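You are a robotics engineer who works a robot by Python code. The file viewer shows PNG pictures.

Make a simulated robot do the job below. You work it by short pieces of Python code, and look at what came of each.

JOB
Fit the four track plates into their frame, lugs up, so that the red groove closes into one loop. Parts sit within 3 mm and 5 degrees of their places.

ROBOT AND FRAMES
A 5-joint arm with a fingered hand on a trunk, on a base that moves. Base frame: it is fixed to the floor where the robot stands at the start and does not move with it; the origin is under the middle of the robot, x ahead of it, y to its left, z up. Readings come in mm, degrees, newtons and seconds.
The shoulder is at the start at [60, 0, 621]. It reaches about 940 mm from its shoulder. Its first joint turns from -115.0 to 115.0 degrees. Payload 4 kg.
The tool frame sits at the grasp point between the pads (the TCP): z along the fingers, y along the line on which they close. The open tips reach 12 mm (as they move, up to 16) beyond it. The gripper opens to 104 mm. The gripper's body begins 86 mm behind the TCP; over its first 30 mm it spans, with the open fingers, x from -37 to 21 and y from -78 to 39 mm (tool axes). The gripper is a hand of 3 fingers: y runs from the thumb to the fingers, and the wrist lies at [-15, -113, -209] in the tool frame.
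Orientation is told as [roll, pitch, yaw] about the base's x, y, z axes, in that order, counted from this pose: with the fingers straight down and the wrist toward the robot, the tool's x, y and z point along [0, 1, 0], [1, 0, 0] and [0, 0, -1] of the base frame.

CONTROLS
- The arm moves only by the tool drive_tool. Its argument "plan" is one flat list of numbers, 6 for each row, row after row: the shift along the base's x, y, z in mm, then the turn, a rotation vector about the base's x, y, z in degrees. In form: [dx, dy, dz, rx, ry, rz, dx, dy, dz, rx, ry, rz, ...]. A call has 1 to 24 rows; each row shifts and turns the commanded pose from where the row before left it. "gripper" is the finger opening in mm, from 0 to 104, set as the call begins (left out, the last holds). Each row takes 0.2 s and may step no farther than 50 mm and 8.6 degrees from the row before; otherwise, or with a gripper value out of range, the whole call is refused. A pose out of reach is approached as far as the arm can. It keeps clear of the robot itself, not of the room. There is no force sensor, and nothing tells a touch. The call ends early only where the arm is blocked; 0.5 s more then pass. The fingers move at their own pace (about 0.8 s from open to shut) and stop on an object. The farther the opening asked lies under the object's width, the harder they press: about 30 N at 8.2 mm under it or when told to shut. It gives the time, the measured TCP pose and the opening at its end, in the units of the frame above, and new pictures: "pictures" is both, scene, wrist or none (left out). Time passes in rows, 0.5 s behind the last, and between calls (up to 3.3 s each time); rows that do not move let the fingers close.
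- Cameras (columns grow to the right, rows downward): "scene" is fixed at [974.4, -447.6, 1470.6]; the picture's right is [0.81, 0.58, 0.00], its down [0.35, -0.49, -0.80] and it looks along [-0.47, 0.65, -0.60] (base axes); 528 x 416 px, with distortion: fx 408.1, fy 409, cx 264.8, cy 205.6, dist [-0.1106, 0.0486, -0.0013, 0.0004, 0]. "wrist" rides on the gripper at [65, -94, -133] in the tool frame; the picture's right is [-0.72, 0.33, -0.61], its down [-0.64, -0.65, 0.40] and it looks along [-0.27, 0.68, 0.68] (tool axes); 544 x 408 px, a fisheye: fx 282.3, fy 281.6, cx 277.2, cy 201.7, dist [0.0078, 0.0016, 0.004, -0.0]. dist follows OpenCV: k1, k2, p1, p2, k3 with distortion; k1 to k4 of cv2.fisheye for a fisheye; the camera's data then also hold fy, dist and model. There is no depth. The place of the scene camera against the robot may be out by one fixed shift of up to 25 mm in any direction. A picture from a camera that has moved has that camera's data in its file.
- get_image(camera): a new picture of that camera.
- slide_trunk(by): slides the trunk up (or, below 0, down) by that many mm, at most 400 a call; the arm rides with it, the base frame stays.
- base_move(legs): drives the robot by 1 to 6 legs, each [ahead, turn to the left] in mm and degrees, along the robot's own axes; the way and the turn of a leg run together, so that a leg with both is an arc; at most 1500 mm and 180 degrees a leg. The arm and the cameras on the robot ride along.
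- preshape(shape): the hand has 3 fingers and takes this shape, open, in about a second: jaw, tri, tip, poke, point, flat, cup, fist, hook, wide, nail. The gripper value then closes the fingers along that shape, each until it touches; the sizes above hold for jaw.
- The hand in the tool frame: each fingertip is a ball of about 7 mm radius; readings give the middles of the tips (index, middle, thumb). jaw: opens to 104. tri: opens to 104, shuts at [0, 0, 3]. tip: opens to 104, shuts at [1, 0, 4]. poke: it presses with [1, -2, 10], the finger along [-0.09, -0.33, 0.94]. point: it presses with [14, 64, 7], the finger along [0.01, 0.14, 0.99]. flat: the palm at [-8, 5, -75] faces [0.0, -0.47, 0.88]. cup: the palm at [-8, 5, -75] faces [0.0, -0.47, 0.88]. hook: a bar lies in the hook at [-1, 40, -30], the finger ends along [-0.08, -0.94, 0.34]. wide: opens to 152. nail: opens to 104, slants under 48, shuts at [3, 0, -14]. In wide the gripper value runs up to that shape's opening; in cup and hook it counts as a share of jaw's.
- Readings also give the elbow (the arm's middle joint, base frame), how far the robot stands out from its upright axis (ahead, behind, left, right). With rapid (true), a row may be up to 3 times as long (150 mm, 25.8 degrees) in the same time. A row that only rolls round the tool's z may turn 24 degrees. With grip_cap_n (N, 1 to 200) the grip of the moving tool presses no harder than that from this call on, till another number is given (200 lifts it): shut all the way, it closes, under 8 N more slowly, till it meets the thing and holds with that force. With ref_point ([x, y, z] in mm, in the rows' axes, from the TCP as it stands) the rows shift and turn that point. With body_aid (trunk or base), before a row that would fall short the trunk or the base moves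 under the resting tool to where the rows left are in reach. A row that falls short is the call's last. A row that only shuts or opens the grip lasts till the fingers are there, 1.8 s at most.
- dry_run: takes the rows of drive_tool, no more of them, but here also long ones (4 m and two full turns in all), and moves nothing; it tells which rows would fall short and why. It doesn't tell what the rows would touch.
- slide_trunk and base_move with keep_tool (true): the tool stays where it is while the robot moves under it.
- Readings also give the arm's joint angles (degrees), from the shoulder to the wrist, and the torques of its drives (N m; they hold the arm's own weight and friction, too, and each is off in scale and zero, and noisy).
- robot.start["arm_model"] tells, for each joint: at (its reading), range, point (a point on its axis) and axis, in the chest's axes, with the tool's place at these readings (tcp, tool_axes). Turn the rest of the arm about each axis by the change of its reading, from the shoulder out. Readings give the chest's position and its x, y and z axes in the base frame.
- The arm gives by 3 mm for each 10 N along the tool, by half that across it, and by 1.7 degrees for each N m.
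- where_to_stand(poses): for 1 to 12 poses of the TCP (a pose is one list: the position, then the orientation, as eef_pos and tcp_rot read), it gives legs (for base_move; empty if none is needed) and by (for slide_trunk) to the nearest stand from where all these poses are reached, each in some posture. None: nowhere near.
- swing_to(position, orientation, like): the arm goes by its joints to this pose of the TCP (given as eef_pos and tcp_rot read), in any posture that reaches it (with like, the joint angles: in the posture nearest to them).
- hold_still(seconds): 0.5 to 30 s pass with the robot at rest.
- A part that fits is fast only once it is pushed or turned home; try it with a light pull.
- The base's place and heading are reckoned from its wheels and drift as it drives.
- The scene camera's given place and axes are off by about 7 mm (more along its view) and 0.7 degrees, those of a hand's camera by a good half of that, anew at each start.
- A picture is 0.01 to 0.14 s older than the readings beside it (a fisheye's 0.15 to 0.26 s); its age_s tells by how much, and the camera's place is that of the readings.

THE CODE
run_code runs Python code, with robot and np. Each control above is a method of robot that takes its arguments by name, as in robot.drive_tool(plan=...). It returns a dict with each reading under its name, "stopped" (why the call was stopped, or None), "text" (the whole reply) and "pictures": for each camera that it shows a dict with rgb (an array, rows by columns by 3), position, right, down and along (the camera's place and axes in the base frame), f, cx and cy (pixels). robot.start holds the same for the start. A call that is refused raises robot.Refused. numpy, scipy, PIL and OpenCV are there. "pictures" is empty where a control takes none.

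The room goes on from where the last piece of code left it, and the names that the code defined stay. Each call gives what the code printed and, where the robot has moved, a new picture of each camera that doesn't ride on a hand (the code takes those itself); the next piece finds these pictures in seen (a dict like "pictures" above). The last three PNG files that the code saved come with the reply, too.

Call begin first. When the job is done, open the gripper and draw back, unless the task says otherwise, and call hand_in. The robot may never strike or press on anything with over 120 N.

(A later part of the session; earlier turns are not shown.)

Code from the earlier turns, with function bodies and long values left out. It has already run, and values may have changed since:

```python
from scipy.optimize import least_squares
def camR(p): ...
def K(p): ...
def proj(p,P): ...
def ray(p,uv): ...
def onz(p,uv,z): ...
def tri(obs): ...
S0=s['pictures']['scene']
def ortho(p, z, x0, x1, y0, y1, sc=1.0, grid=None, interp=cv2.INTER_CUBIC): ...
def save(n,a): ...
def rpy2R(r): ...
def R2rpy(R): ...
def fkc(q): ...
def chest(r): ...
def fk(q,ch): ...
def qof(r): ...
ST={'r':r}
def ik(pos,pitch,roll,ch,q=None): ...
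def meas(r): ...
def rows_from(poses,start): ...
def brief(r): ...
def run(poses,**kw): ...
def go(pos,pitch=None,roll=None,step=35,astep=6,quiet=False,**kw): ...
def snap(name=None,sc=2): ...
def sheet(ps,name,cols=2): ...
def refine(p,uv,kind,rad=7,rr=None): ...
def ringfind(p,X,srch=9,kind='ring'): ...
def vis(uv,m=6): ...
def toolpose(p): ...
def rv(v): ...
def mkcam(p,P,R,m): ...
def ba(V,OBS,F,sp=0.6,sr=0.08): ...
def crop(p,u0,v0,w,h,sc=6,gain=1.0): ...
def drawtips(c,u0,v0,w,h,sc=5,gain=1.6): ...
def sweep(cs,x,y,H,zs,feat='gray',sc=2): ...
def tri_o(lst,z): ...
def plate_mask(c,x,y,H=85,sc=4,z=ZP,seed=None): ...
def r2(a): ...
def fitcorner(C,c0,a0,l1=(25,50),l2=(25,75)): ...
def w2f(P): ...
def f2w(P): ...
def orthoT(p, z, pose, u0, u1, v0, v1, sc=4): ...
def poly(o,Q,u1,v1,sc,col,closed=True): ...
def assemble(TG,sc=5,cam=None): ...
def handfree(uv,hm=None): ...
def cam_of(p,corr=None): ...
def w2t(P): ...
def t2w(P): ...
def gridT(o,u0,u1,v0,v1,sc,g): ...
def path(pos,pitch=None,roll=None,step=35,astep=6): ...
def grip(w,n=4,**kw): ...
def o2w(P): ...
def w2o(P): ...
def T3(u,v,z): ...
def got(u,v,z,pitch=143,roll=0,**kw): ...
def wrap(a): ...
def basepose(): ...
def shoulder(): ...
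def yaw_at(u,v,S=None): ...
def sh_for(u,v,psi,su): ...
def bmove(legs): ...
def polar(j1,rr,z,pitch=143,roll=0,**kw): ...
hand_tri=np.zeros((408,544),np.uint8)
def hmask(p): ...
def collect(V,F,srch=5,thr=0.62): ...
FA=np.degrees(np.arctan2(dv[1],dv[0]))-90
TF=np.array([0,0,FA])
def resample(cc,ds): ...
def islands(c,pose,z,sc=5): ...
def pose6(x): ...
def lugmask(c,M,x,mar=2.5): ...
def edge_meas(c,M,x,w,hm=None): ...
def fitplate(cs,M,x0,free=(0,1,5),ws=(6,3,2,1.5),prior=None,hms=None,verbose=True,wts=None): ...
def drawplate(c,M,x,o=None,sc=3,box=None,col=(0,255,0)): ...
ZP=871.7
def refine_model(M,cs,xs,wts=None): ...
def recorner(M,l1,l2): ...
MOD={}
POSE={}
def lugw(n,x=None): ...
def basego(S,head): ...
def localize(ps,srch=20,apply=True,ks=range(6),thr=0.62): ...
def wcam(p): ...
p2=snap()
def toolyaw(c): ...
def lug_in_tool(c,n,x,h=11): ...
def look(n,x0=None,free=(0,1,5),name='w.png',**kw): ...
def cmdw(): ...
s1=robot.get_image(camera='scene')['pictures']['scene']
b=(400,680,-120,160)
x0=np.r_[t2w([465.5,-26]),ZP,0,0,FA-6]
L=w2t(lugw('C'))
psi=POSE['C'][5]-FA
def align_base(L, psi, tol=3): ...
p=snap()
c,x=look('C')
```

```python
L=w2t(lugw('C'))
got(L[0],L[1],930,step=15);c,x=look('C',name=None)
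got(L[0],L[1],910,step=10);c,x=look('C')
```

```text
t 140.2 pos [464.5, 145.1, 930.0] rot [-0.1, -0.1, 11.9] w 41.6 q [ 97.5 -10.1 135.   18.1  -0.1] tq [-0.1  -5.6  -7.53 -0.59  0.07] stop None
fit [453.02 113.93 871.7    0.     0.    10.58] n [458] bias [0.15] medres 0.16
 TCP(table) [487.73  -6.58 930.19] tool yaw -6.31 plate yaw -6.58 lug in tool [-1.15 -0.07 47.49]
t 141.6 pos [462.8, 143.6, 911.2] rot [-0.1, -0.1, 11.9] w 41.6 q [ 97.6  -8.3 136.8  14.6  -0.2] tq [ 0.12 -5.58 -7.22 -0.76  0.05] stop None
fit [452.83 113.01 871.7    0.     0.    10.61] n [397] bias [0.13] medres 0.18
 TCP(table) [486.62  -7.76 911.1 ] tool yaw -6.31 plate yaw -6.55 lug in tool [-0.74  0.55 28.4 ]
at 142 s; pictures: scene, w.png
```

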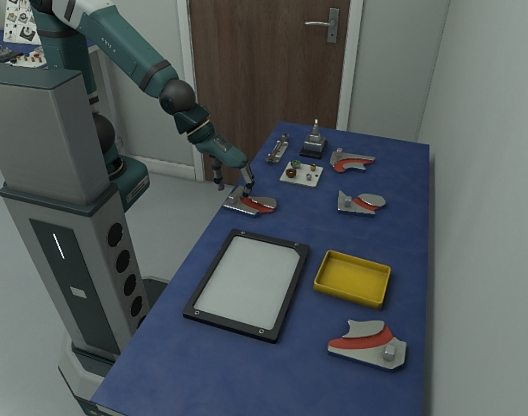

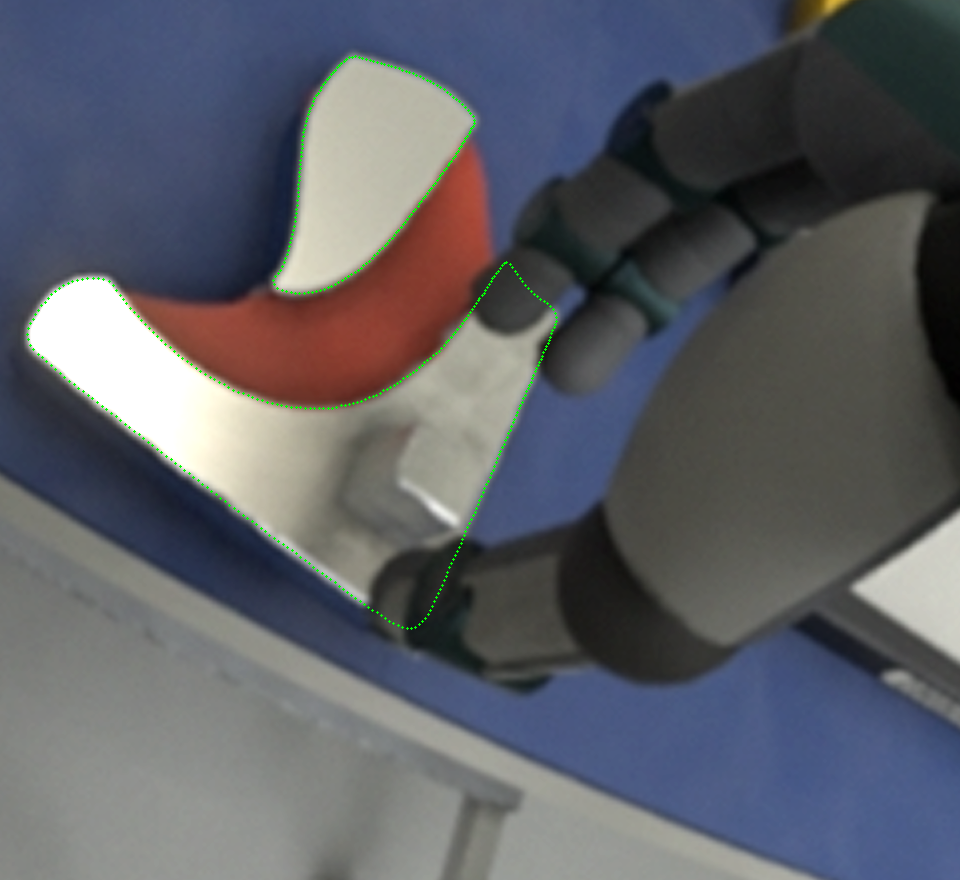

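```python
ST['pr']=(143,0)
def nudge(d,step=8,**kw):
    return go(w2o(cmdw()+np.array(d,float)),*ST['pr'],step=step,**kw)
def center(c,n,x,z):
    l=lugw(n,x);d=l-c['P'];d[2]=z-cmdw()[2];return d
d=center(c,'C',x,886.5);print(d);nudge(d)
c,x=look('C',x,name='w0.png')
r=grip(24,3);r=grip(0,6);print(r['grip_width'],r['fingertips'])
c,x=look('C',x)
```

```text
[  0.71  -0.69 -23.5 ]
t 143.0 pos [463.4, 143.6, 886.4] rot [-0.1, 0.0, 11.9] w 41.6 q [ 97.6  -5.4 138.6   9.8  -0.2] tq [ 0.1  -6.61 -6.48 -0.75  0.05] stop None
fit [453.13 113.13 871.7    0.     0.    10.75] n [342] bias [0.08] medres 0.19
 TCP(table) [486.52  -7.78 886.94] tool yaw -6.32 plate yaw -6.41 lug in tool [-0.66  0.93  4.25]
7.9 [[9.7, 9.3, 3.9], [-9.2, 11.3, 2.5], [-0.7, -11.0, 1.5]]
fit [452.81 112.27 871.7    0.     0.     8.48] n [326] bias [0.11] medres 0.20
 TCP(table) [486.78  -8.41 887.04] tool yaw -6.32 plate yaw -8.68 lug in tool [-1.61  0.87  4.35]
at 148 s; pictures: scene, w0.png, w.png
```

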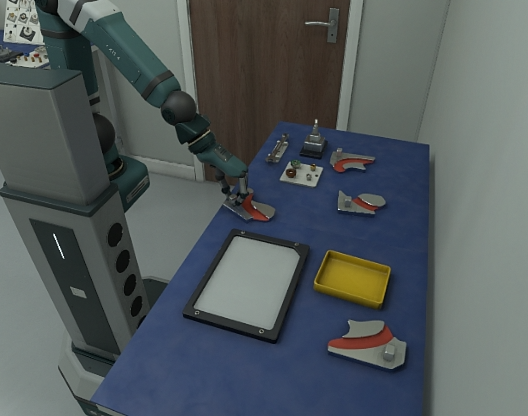

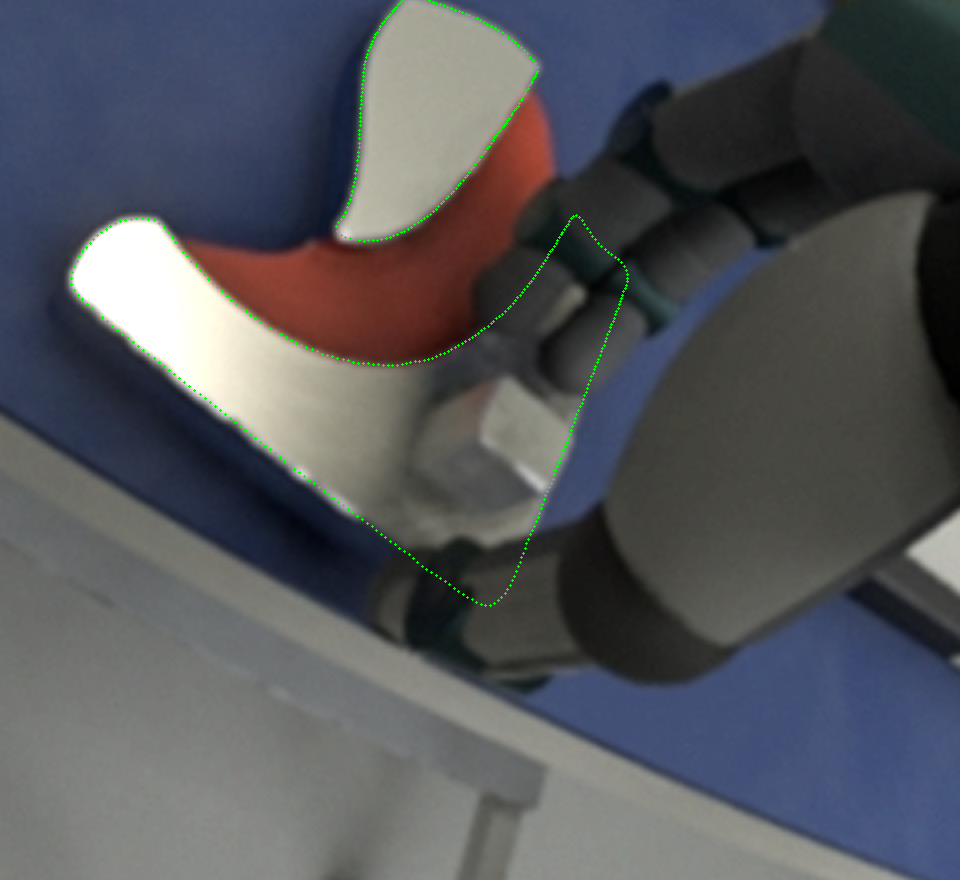

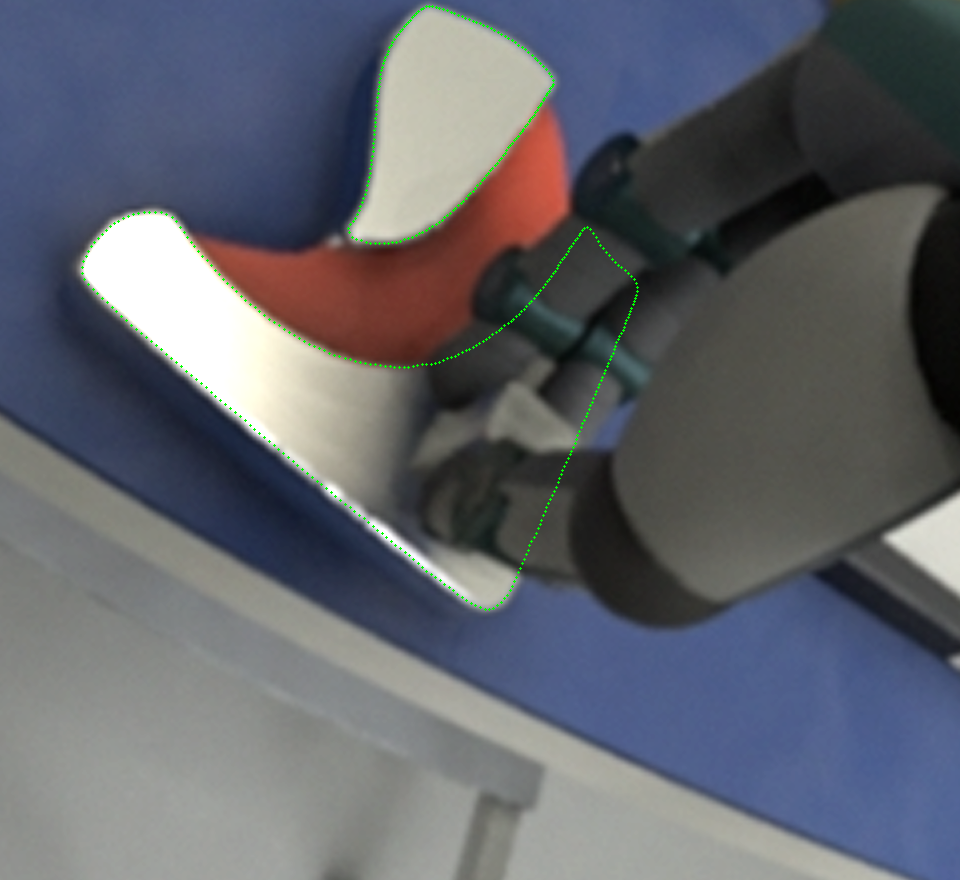

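```python
def plate_in_tool(c,x):
    t,R=pose6(x);return c['R'].T@(t-c['P']),c['R'].T@R
def x_from(t,R):
    n=R[:,2];ax=np.cross([0,0,1],n);s_=np.linalg.norm(ax);v=ax/(s_+1e-12)*np.degrees(np.arcsin(s_))
    Rz=rv(v).T@R;return np.r_[t,v[:2],np.degrees(np.arctan2(Rz[1,0],Rz[0,0]))]
def predict(c,G): return x_from(c['P']+c['R']@G[0],c['R']@G[1])
def look6(n,name='w.png',ws=(8,5,3,2,1.5),box=(150,130,240,220)):
    p=snap();c=wcam(p);x=fitplate([c],MOD[n],predict(c,ST['G']),free=range(6),ws=ws,prior=[5,5,5,5,5,5])
    ST['G']=plate_in_tool(c,x);tl=x[3:5]@r2(FA)
    print(' TCP(table)',np.r_[w2t(c['P']),c['P'][2]],'tool yaw %.2f'%(toolyaw(c)-FA),'plate yaw %.2f'%(x[5]-FA),'tilt(u,v axes)',tl,'lug in tool',lug_in_tool(c,n,x),'w',p['r']['grip_width'])
    if name: save(name,drawplate(c,MOD[n],x,sc=4,box=box))
    return c,x
ST['G']=plate_in_tool(c,x)
c,x=look6('C',None)
nudge([0,0,12],step=4)
c,x=look6('C');print(ST['r']['fingertips'])
```

```text
fit [450.34 118.24 869.28   0.27  -0.72 -14.39] n [213] bias [0.16] medres 0.15
 TCP(table) [487.34  -9.17 886.58] tool yaw -6.36 plate yaw -31.55 tilt(u,v axes) [ 0.05 -0.77] lug in tool [-3.74  4.42  5.96] w 6.4
t 149.7 pos [463.2, 141.4, 898.9] rot [-0.2, 0.0, 11.8] w 7.3 q [ 97.8  -6.8 137.5  12.4  -0.4] tq [ 0.05 -7.59 -7.85 -0.82  0.09] stop None
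fit [449.13 114.65 887.3   -1.14   7.13 -10.95] n [217] bias [0.21] medres 0.12
 TCP(table) [486.46  -9.98 899.48] tool yaw -6.43 plate yaw -28.11 tilt(u,v axes) [1.01 7.15] lug in tool [-4.64  4.08  4.35] w 4.4
[[10.4, 3.1, 2.0], [-6.4, 12.4, 4.4], [1.4, -7.1, 0.4]]
at 150 s; pictures: scene, w.png
```

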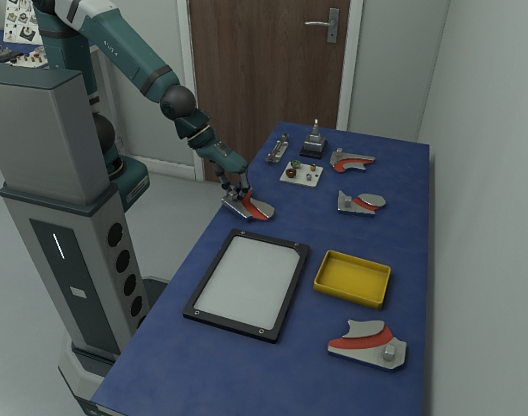

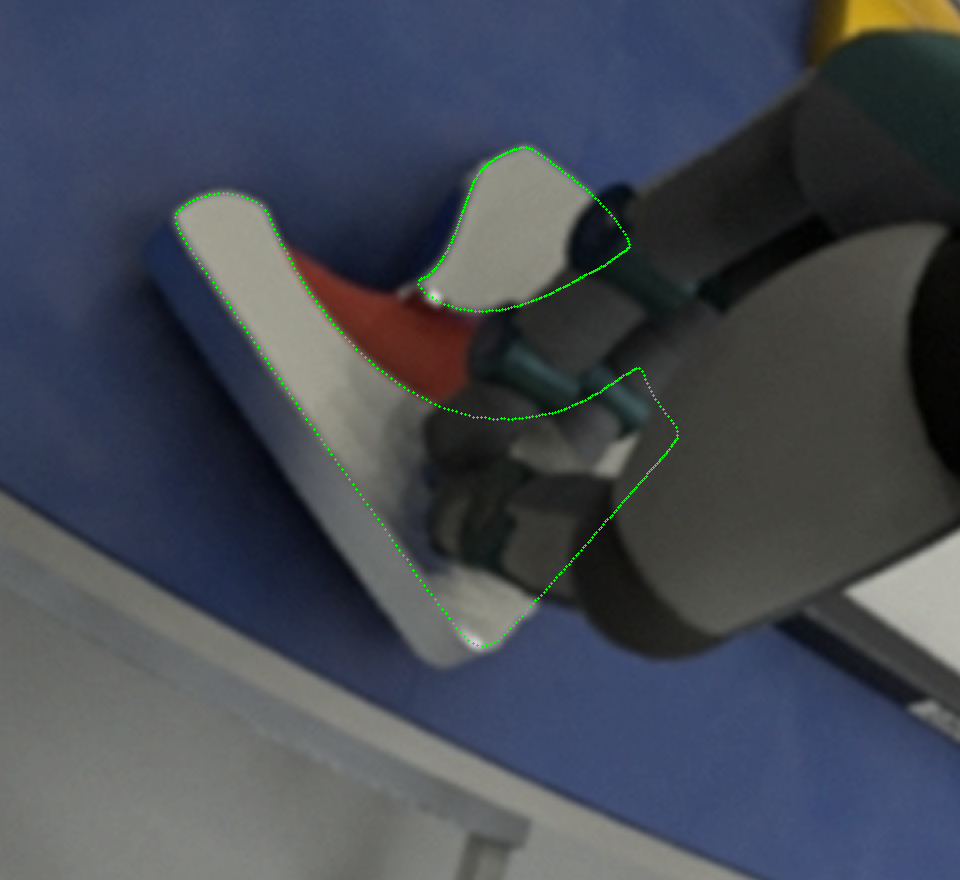

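```python
nudge([0,0,-12],step=4)
r=grip(14,3);r=grip(26,3);r=grip(44,3)
x0=x.copy();x0[2]=ZP;x0[3:5]=0
nudge([0,0,40],step=10)
c,x=look('C',x0,ws=(10,8,6,3,2,1.5));POSE['C']=x
```

```text
t 151.2 pos [463.0, 142.9, 887.9] rot [-0.3, -0.2, 11.8] w 5.3 q [ 97.9  -5.5 138.6   9.8  -0.4] tq [ 0.58 -7.22 -6.59 -0.79  0.06] stop None
t 156.6 pos [463.5, 143.0, 927.1] rot [-0.2, -0.1, 11.9] w 42.9 q [ 97.7  -9.9 135.2  17.7  -0.3] tq [ 0.1  -5.61 -7.15 -0.68  0.06] stop None
fit [450.71 110.42 871.7    0.     0.    -4.39] n [397] bias [0.12] medres 0.18
 TCP(table) [486.88  -8.5  927.34] tool yaw -6.35 plate yaw -21.55 lug in tool [-7.69  1.99 44.67]
at 157 s; pictures: scene, w.png
```

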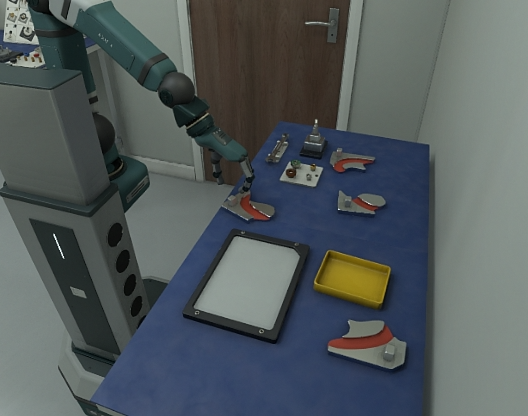

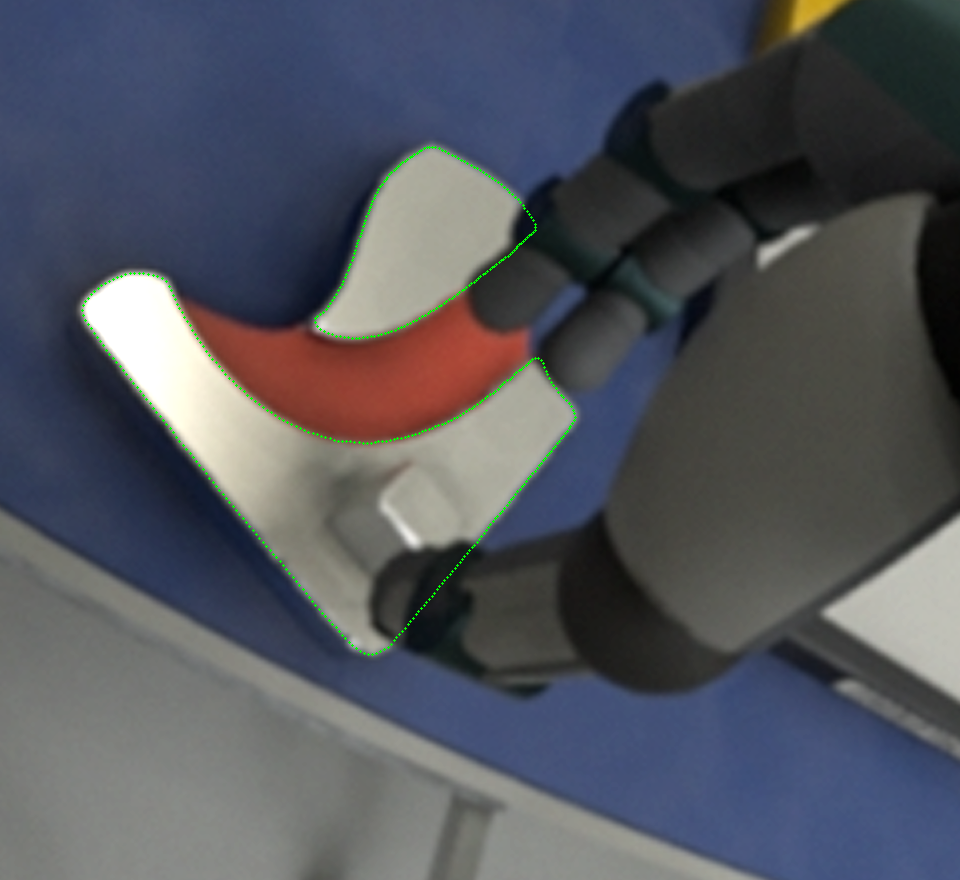

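```python
def solve_pr(Pw,psi,beta=0.,pr0=None):
    # pitch, roll so that the closing line has table yaw psi and dips by beta at the finger end
    ch=chest(ST['r']);po=w2o(Pw);q=qof(ST['r'])
    def f(y):
        qq,ok=ik(po,y[0],y[1],ch,q);R=fk(qq,ch)[1]
        return [wrap(np.degrees(np.arctan2(R[1,1],R[0,1]))+ST['corr'][2]-FA-psi),np.degrees(np.arcsin(-R[2,1]))-beta]
    so=least_squares(f,pr0 or [143+beta,0.1],diff_step=1e-3);return tuple(so.x)
r=robot.preshape(shape='tip');ST['r']=r;r=grip(36,4)
L=lugw('C');psi=POSE['C'][5]-FA
ST['pr']=solve_pr(np.r_[L[:2],887],psi);print(ST['pr'])
go(w2o(np.r_[L[:2],910]),*ST['pr'],step=10)
hand_tip=hand_tri.copy()
c,x=look('C')
d=center(c,'C',x,886.5);print(d);nudge(d)
c,x=look('C',x)
```

```text
(np.float64(141.91473220670778), np.float64(15.914214296173848))
t 161.7 pos [467.1, 136.3, 910.1] rot [9.7, 0.0, -3.3] w 36.4 q [100.1  -8.7 138.3  12.3  15.8] tq [ 0.5  -5.75 -6.74 -0.77  0.06] stop None
fit [451.07 110.45 871.7    0.     0.    -4.31] n [393] bias [0.11] medres 0.11
 TCP(table) [487.39 -16.6  910.77] tool yaw -21.60 plate yaw -21.47 lug in tool [-4.29  0.87 27.74]
[  0.88   0.33 -23.5 ]
t 163.1 pos [467.3, 137.2, 886.4] rot [9.7, 0.1, -3.3] w 36.4 q [100.1  -5.7 140.2   7.5  15.8] tq [ 0.   -6.75 -6.57 -0.74  0.05] stop None
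fit [450.75 110.92 871.7    0.     0.    -4.2 ] n [342] bias [0.07] medres 0.17
 TCP(table) [487.9  -15.76 886.65] tool yaw -21.55 plate yaw -21.36 lug in tool [-0.77  0.3   3.87]
at 164 s; pictures: scene, w.png
```

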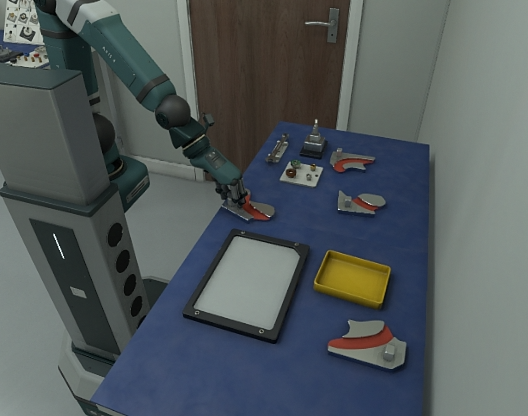

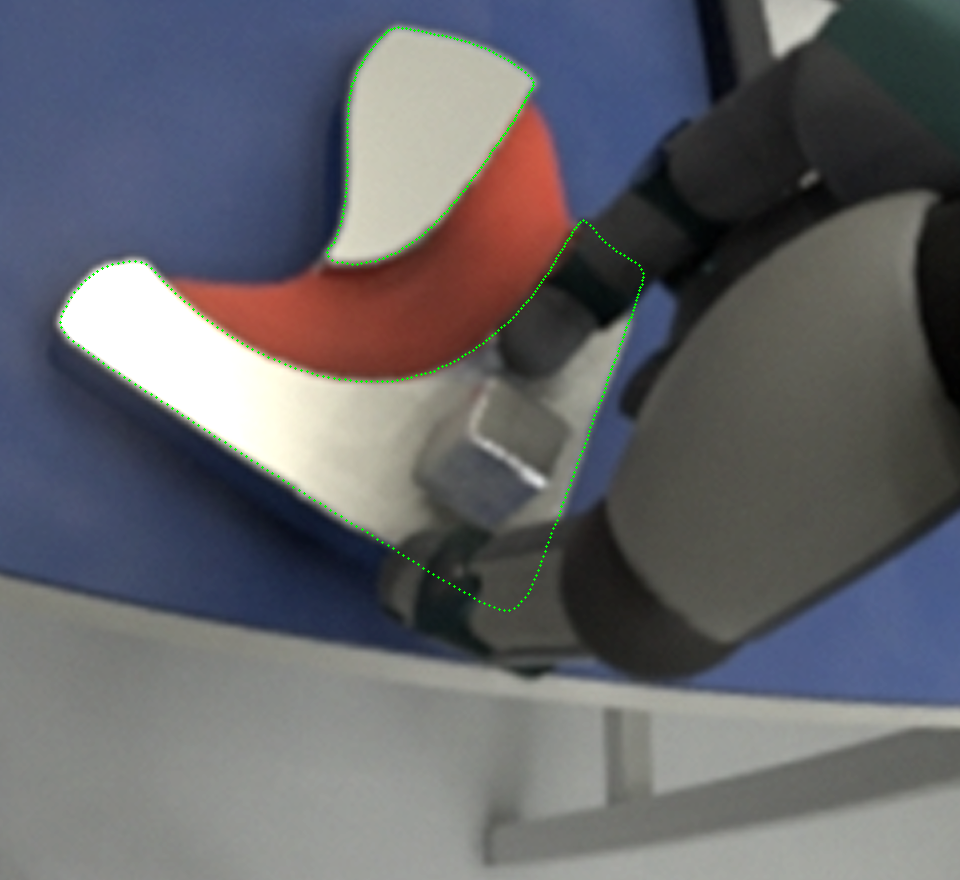

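```python
ST['G']=plate_in_tool(c,x)
r=grip(20,3)
for w in (10,6):
    r=grip(w,4);print(r['grip_width'],r['fingertips'])
    c,x=look6('C')
r=robot.hold_still(seconds=2);c,x=look6('C')
```

```text
14.2 [[0.5, 11.2, 3.7], [-9.2, -2.6, -58.0], [-0.7, -11.7, 1.7]]
fit [453.43 108.45 871.04   0.93  -0.23   3.41] n [330] bias [0.05] medres 0.15
 TCP(table) [487.96 -15.46 886.55] tool yaw -21.53 plate yaw -13.75 tilt(u,v axes) [ 0.82 -0.5 ] lug in tool [-1.18  0.44  3.97] w 14.0
10.8 [[0.5, 11.2, 3.7], [-9.0, -3.6, -59.3], [0.8, -10.6, 2.3]]
fit [452.63 111.36 871.43   0.35  -0.18  -0.91] n [333] bias [0.03] medres 0.13
 TCP(table) [487.97 -16.3  886.56] tool yaw -21.60 plate yaw -18.07 tilt(u,v axes) [ 0.28 -0.28] lug in tool [1.26 0.7  4.23] w 11.4
fit [448.69 117.38 870.93   0.52  -0.48 -14.18] n [334] bias [0.04] medres 0.14
 TCP(table) [488.1  -15.73 886.6 ] tool yaw -21.54 plate yaw -31.34 tilt(u,v axes) [ 0.35 -0.61] lug in tool [1.63 0.55 4.7 ] w 11.5
at 172 s; pictures: scene, w.png
```

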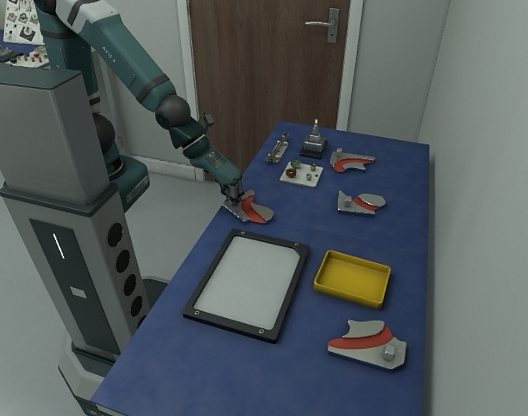

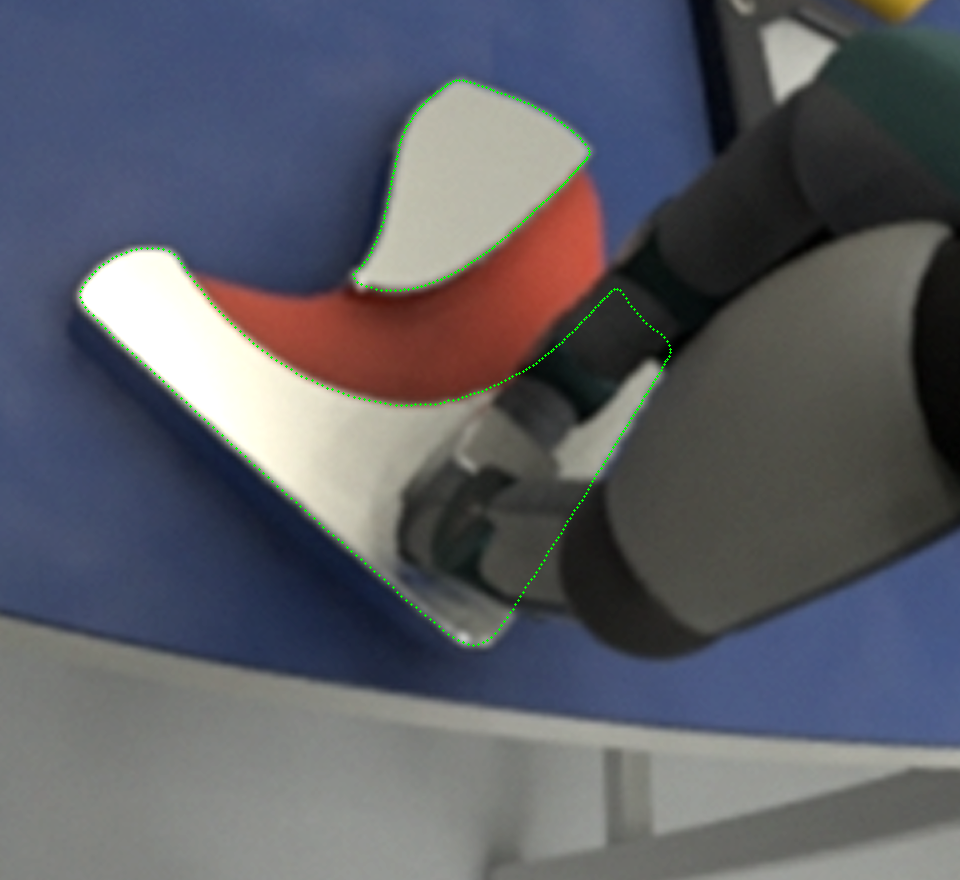

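```python
print(ST['r']['fingertips'])
nudge(np.r_[t2w([55,10]),0],step=5)
ims=[]
for k in range(4):
    c,x=look6('C',None,ws=(12,8,5,3,2,1.5));print(c['r']['t'],c['r']['fingertips'])
    ims.append(drawtips(c,210,190,130,130,6,1.6))
sheet(ims,'w.png')
```

```text
[[0.4, 11.1, 3.5], [-9.0, -3.6, -59.3], [3.2, -11.0, 2.2]]
t 174.9 pos [517.6, 161.7, 887.2] rot [9.7, 0.2, -1.1] w 11.6 q [ 97.9   2.9 130.6   8.6  15.9] tq [-0.42 -9.16 -6.89 -0.86  0.09] stop None
fit [504.58 131.92 872.24   0.18   0.01   4.3 ] n [329] bias [0.05] medres 0.14
 TCP(table) [543.5   -7.56 887.04] tool yaw -19.49 plate yaw -12.86 tilt(u,v axes) [ 0.17 -0.04] lug in tool [-1.18  0.58  3.59] w 11.6
175.4 [[0.4, 11.1, 3.5], [-9.0, -3.6, -59.3], [-1.9, -10.7, 2.1]]
fit [504.54 131.95 872.01   0.2   -0.06   4.29] n [330] bias [0.06] medres 0.14
 TCP(table) [543.42  -7.56 887.03] tool yaw -19.46 plate yaw -12.87 tilt(u,v axes) [ 0.18 -0.12] lug in tool [-1.17  0.6   3.78] w 11.6
175.9 [[0.4, 11.1, 3.5], [-9.0, -3.6, -59.3], [-1.9, -10.7, 2.1]]
fit [504.53 132.2  871.71   0.3   -0.12   4.08] n [330] bias [0.07] medres 0.14
 TCP(table) [543.45  -7.49 887.03] tool yaw -19.46 plate yaw -13.09 tilt(u,v axes) [ 0.25 -0.21] lug in tool [-1.11  0.65  4.04] w 11.6
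176.4 [[0.4, 11.1, 3.5], [-9.0, -3.6, -59.3], [-1.9, -10.7, 2.1]]
fit [504.58 132.21 871.57   0.35  -0.13   4.08] n [330] bias [0.07] medres 0.14
 TCP(table) [543.45  -7.49 887.03] tool yaw -19.46 plate yaw -13.08 tilt(u,v axes) [ 0.29 -0.23] lug in tool [-1.13  0.7   4.16] w 11.6
176.9 [[0.4, 11.1, 3.5], [-9.0, -3.6, -59.3], [-1.9, -10.7, 2.1]]
at 177 s; pictures: scene, w.png
```

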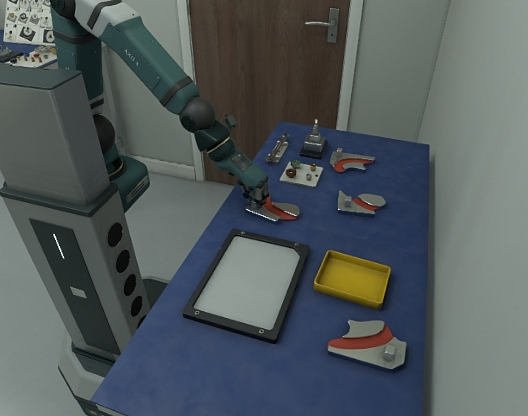

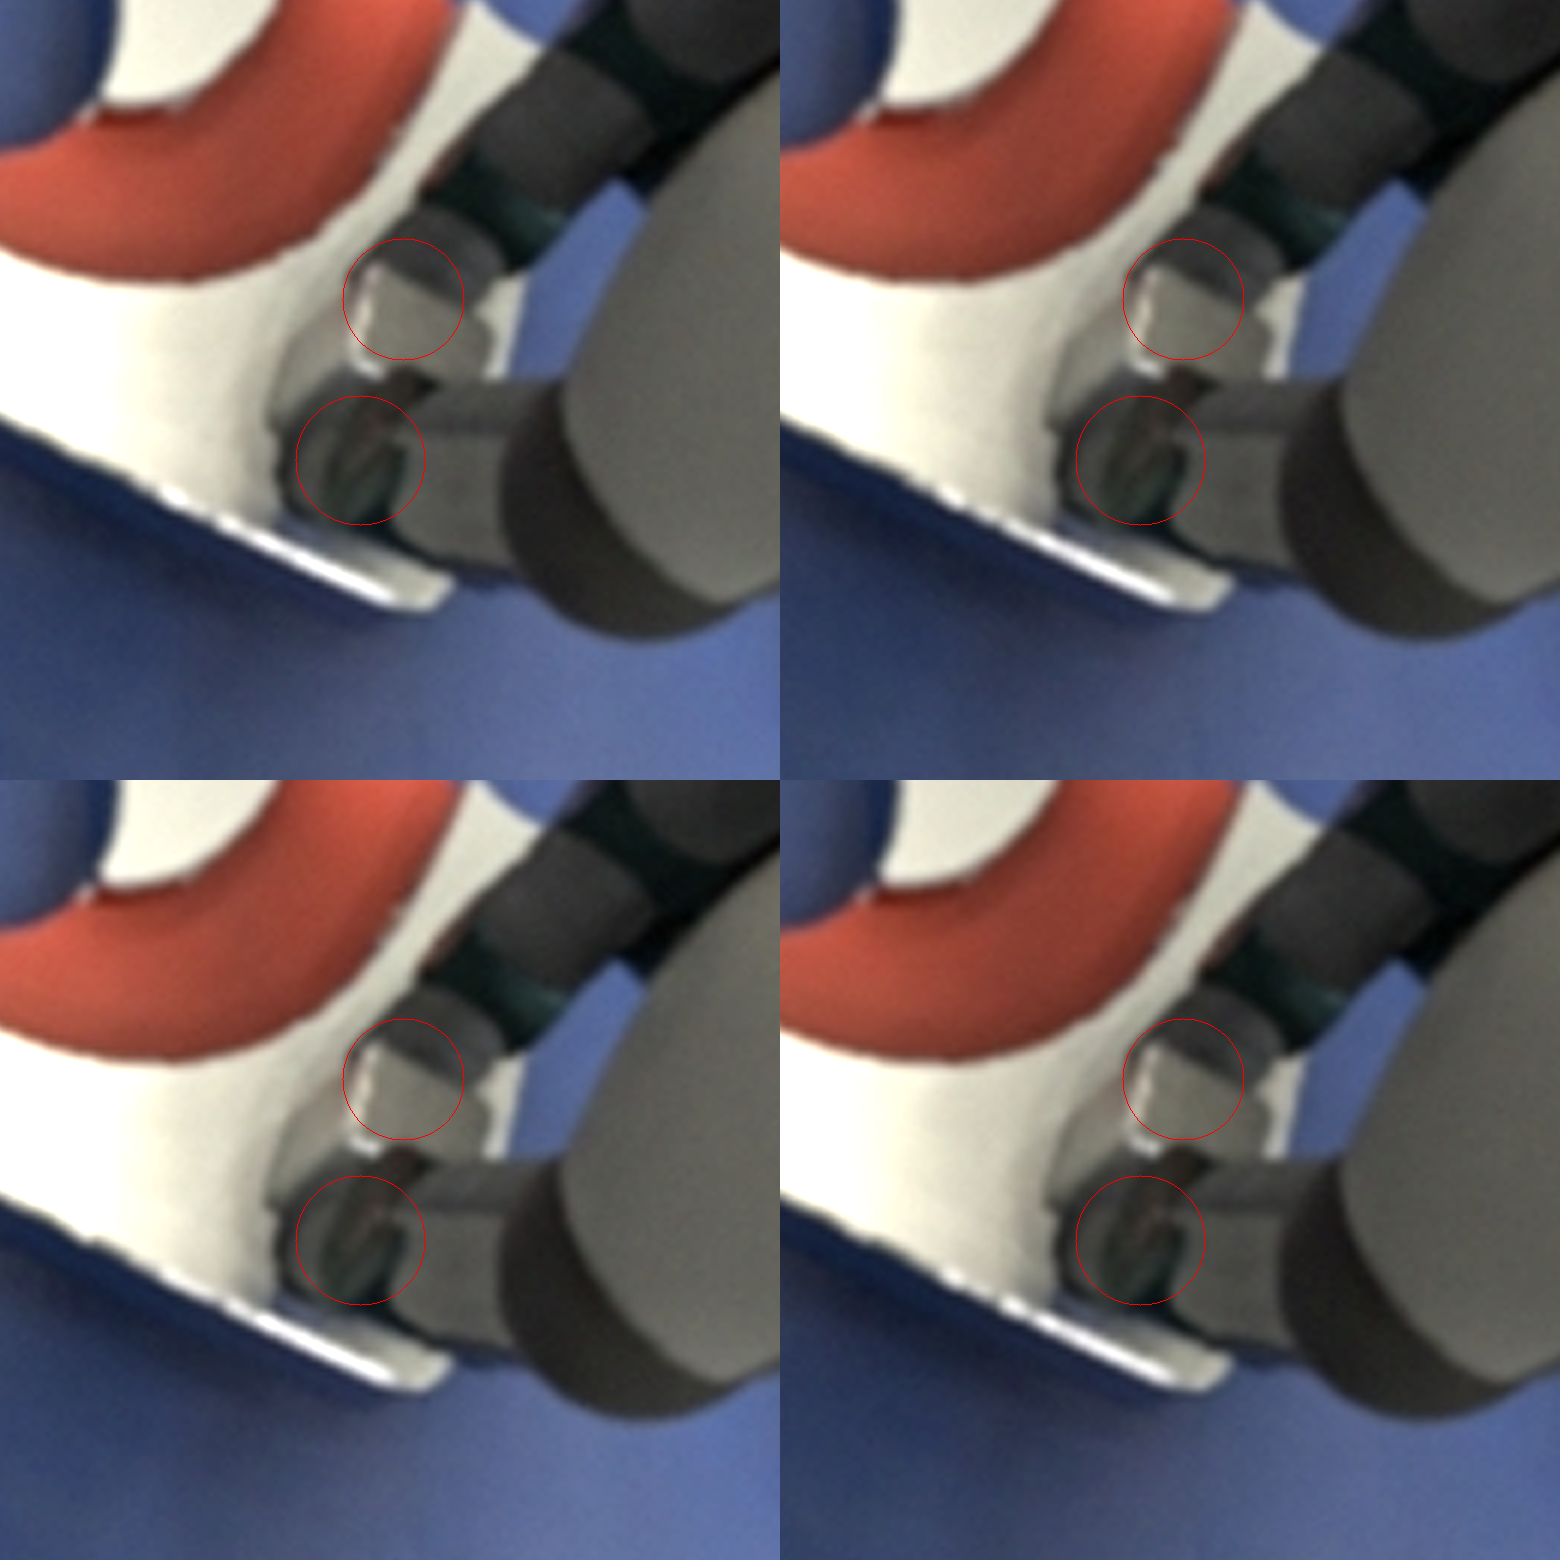

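```python
for dz in (5,6):
    nudge([0,0,dz],step=3)
    c,x=look6('C');print(c['r']['t'],c['r']['fingertips'])
```

```text
t 177.8 pos [517.1, 161.0, 891.8] rot [9.6, 0.2, -1.3] w 10.9 q [ 98.    2.4 130.1   9.6  15.9] tq [ -0.07 -10.29  -7.86  -0.85   0.1 ] stop None
fit [504.66 132.61 878.24  -1.93   2.1    2.69] n [331] bias [0.09] medres 0.12
 TCP(table) [544.09  -7.91 892.45] tool yaw -19.49 plate yaw -14.47 tilt(u,v axes) [-1.22  2.58] lug in tool [-0.58  0.93  4.52] w 10.8
178.3 [[0.4, 11.1, 3.5], [-9.0, -3.6, -59.3], [-0.4, -11.1, 2.0]]
t 179.2 pos [516.9, 162.3, 897.7] rot [9.7, 0.3, -1.3] w 10.7 q [ 98.    1.7 129.7  10.8  15.9] tq [-0.1  -9.92 -7.91 -0.96  0.11] stop None
fit [506.98 131.49 886.58  -4.49   4.68   9.97] n [351] bias [0.08] medres 0.19
 TCP(table) [543.74  -7.92 898.32] tool yaw -19.52 plate yaw -7.19 tilt(u,v axes) [-2.9  5.8] lug in tool [1.05 1.2  4.04] w 10.8
179.7 [[3.9, 11.2, 3.7], [-9.0, -3.6, -59.3], [1.2, -9.9, 2.0]]
at 180 s; pictures: scene, w.png
```

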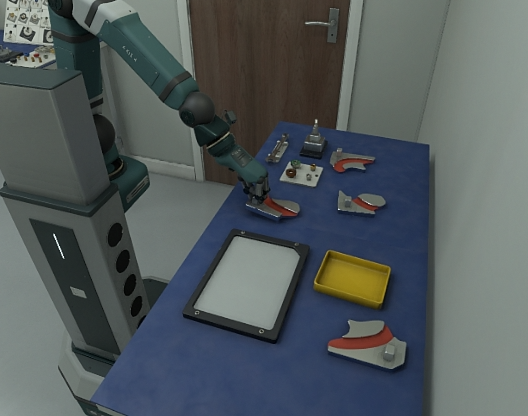

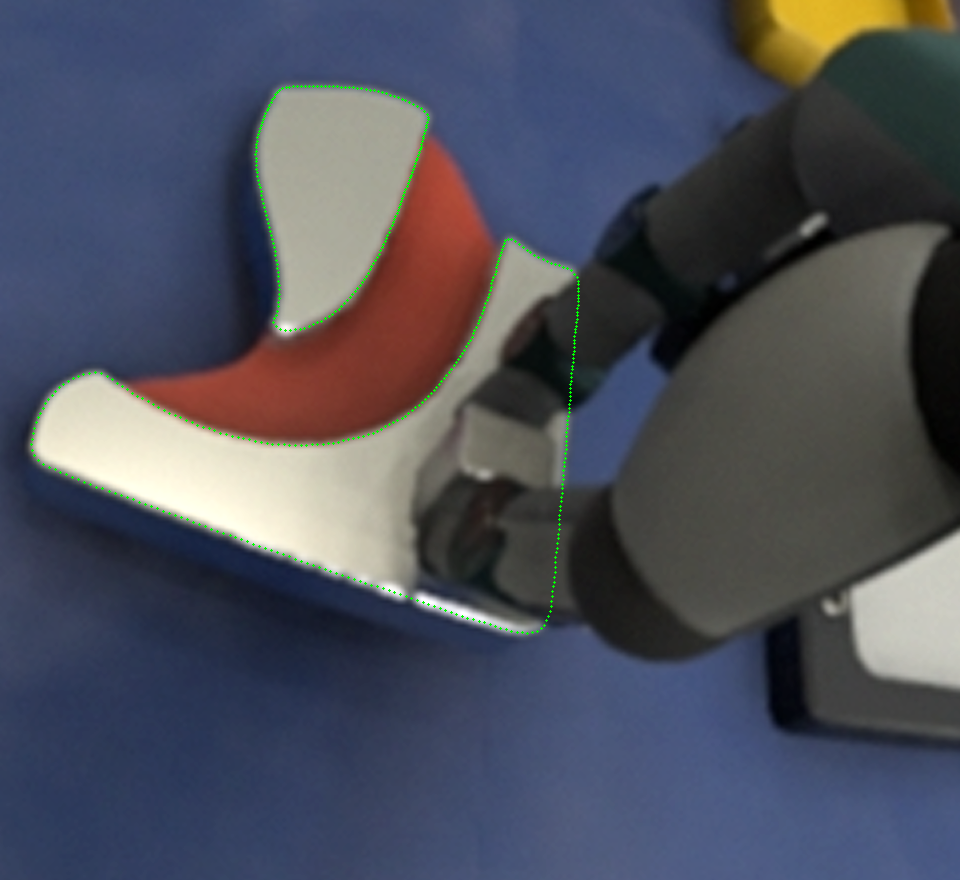

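```python
def lowest(n,x):
    t,R=pose6(x);P=np.c_[MOD[n]['P'],np.full(len(MOD[n]['P']),-11.7)]@R.T+t;return P[:,2].min(),P[:,2].max()
for dz in (7,7,7):
    nudge([0,0,dz],step=3)
    c,x=look6('C',ws=(12,8,5,3,2,1.5));print(c['r']['t'],c['r']['fingertips'],'bottom z',lowest('C',x))
```

```text
t 180.6 pos [517.2, 161.2, 904.6] rot [9.7, 0.2, -1.3] w 11.2 q [ 98.    0.9 129.3  11.9  15.9] tq [-0.2  -9.97 -8.19 -0.92  0.12] stop None
fit [500.95 137.43 894.68  -4.91   8.96  -3.29] n [335] bias [0.27] medres 0.13
 TCP(table) [543.22  -7.75 904.36] tool yaw -19.53 plate yaw -20.45 tilt(u,v axes) [-2.05 10.01] lug in tool [2.87 0.91 4.06] w 11.2
181.1 [[3.9, 11.2, 3.7], [-9.0, -3.6, -59.3], [4.7, -11.3, 2.6]] bottom z (np.float64(860.1849808341912), np.float64(882.7714018657036))
t 181.9 pos [516.8, 162.2, 911.8] rot [9.7, 0.3, -1.3] w 11.2 q [ 98.    0.2 128.8  13.3  15.9] tq [-0.19 -9.96 -8.23 -1.05  0.13] stop None
fit [499.56 138.19 903.    -6.71  10.1   -6.76] n [333] bias [0.32] medres 0.12
 TCP(table) [543.34  -7.2  911.51] tool yaw -19.50 plate yaw -23.93 tilt(u,v axes) [-3.43 11.63] lug in tool [2.05 0.76 3.81] w 11.2
182.4 [[1.8, 10.9, 4.3], [-9.0, -3.6, -59.3], [4.7, -11.3, 2.6]] bottom z (np.float64(864.5812129209177), np.float64(891.0553721786135))
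t 183.5 pos [516.2, 161.5, 919.5] rot [9.7, 0.3, -1.3] w 11.2 q [ 97.9  -0.5 128.2  14.5  15.9] tq [ 0.61 -9.56 -8.53 -0.96  0.05] stop None
fit [499.73 136.15 912.62  -7.7   10.01  -4.81] n [333] bias [0.23] medres 0.12
 TCP(table) [543.11  -7.98 919.72] tool yaw -19.51 plate yaw -21.97 tilt(u,v axes) [-4.4  11.83] lug in tool [1.84 0.3  2.62] w 11.2
184.0 [[1.8, 10.9, 4.3], [-9.0, -3.6, -59.3], [2.6, -10.6, 2.2]] bottom z (np.float64(873.2628270104096), np.float64(900.6662108134295))
at 184 s; pictures: scene, w.png
```

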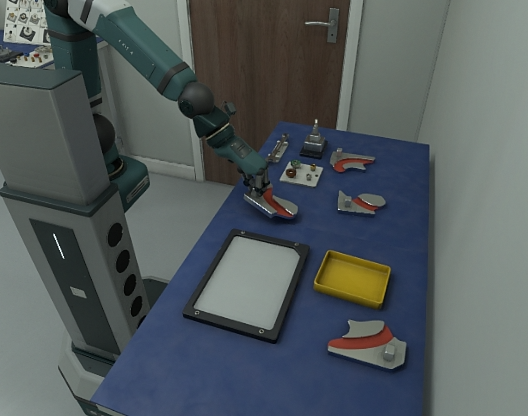

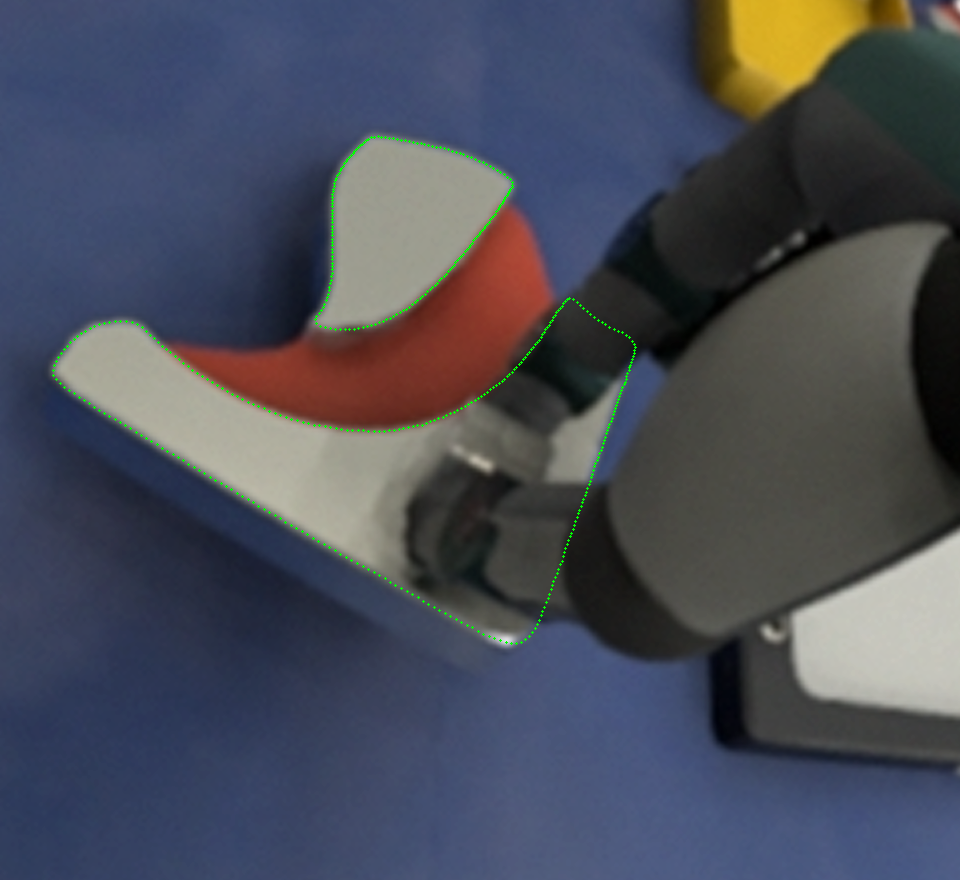

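```python
nudge([0,0,-6],step=3)
for k in range(6):
    c,x=look6('C',ws=(12,8,5,3,2,1.5));print(c['r']['t'],c['r']['fingertips'],'bottom z',lowest('C',x))
    if k>2: robot.hold_still(seconds=2)
```

```text
t 184.8 pos [516.8, 161.9, 912.3] rot [9.6, 0.3, -1.3] w 10.4 q [ 97.9   0.1 128.7  13.5  15.9] tq [ 0.26 -9.6  -8.12 -1.1   0.08] stop None
fit [499.22 136.32 903.87  -9.27   8.97  -7.1 ] n [331] bias [0.25] medres 0.14
 TCP(table) [542.9   -7.46 912.91] tool yaw -19.50 plate yaw -24.26 tilt(u,v axes) [-6.21 11.31] lug in tool [0.63 0.74 4.48] w 10.9
185.3 [[1.9, 12.1, 3.8], [-9.0, -3.6, -59.3], [2.1, -10.5, 3.8]] bottom z (np.float64(865.1445342426925), np.float64(891.9184506991594))
fit [507.61 127.13 906.29 -13.17   4.77  15.05] n [348] bias [0.11] medres 0.11
 TCP(table) [542.9   -7.61 912.96] tool yaw -19.49 plate yaw -2.11 tilt(u,v axes) [-11.18   8.44] lug in tool [-0.83  0.64  2.35] w 11.0
185.8 [[0.9, 11.5, 2.5], [-9.0, -3.6, -59.3], [-0.8, -10.9, 2.5]] bottom z (np.float64(865.6747698474113), np.float64(894.3582261265543))
fit [504.06 131.23 905.61 -12.79   6.6    6.07] n [331] bias [0.25] medres 0.15
 TCP(table) [542.9   -7.5  912.95] tool yaw -19.50 plate yaw -11.09 tilt(u,v axes) [-10.27  10.08] lug in tool [0.57 0.82 3.43] w 11.5
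186.3 [[2.4, 11.3, 2.8], [-9.0, -3.6, -59.3], [-0.8, -10.9, 2.5]] bottom z (np.float64(864.5485793900757), np.float64(893.6831141846811))
fit [504.09 131.18 905.66 -12.67   6.62   6.22] n [331] bias [0.27] medres 0.13
 TCP(table) [542.9   -7.51 912.96] tool yaw -19.50 plate yaw -10.95 tilt(u,v axes) [-10.15  10.07] lug in tool [0.57 0.8  3.34] w 11.1
186.8 [[2.4, 11.3, 2.8], [-9.0, -3.6, -59.3], [-0.8, -10.9, 2.5]] bottom z (np.float64(864.6877762380982), np.float64(893.73375184623))
fit [498.9  135.47 905.99 -13.38   9.33  -5.68] n [330] bias [0.28] medres 0.12
 TCP(table) [542.92  -7.43 912.98] tool yaw -19.50 plate yaw -22.84 tilt(u,v axes) [-10.03  12.86] lug in tool [ 0.73 -0.09  3.95] w 11.5
189.4 [[4.2, 11.2, 2.8], [-9.0, -3.6, -59.3], [1.8, -11.0, 3.0]] bottom z (np.float64(862.2082973435188), np.float64(894.1075770958438))
fit [499.24 134.18 906.81 -14.6    8.13  -3.36] n [329] bias [0.3] medres 0.19
 TCP(table) [542.93  -7.16 912.98] tool yaw -19.46 plate yaw -20.52 tilt(u,v axes) [-11.55  12.08] lug in tool [ 0.27 -0.54  3.1 ] w 11.5
191.9 [[0.9, 10.3, 2.9], [-9.0, -3.6, -59.3], [0.7, -11.1, 3.6]] bottom z (np.float64(863.3065178315297), np.float64(894.9729697948279))
at 194 s; pictures: scene, w.png
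```

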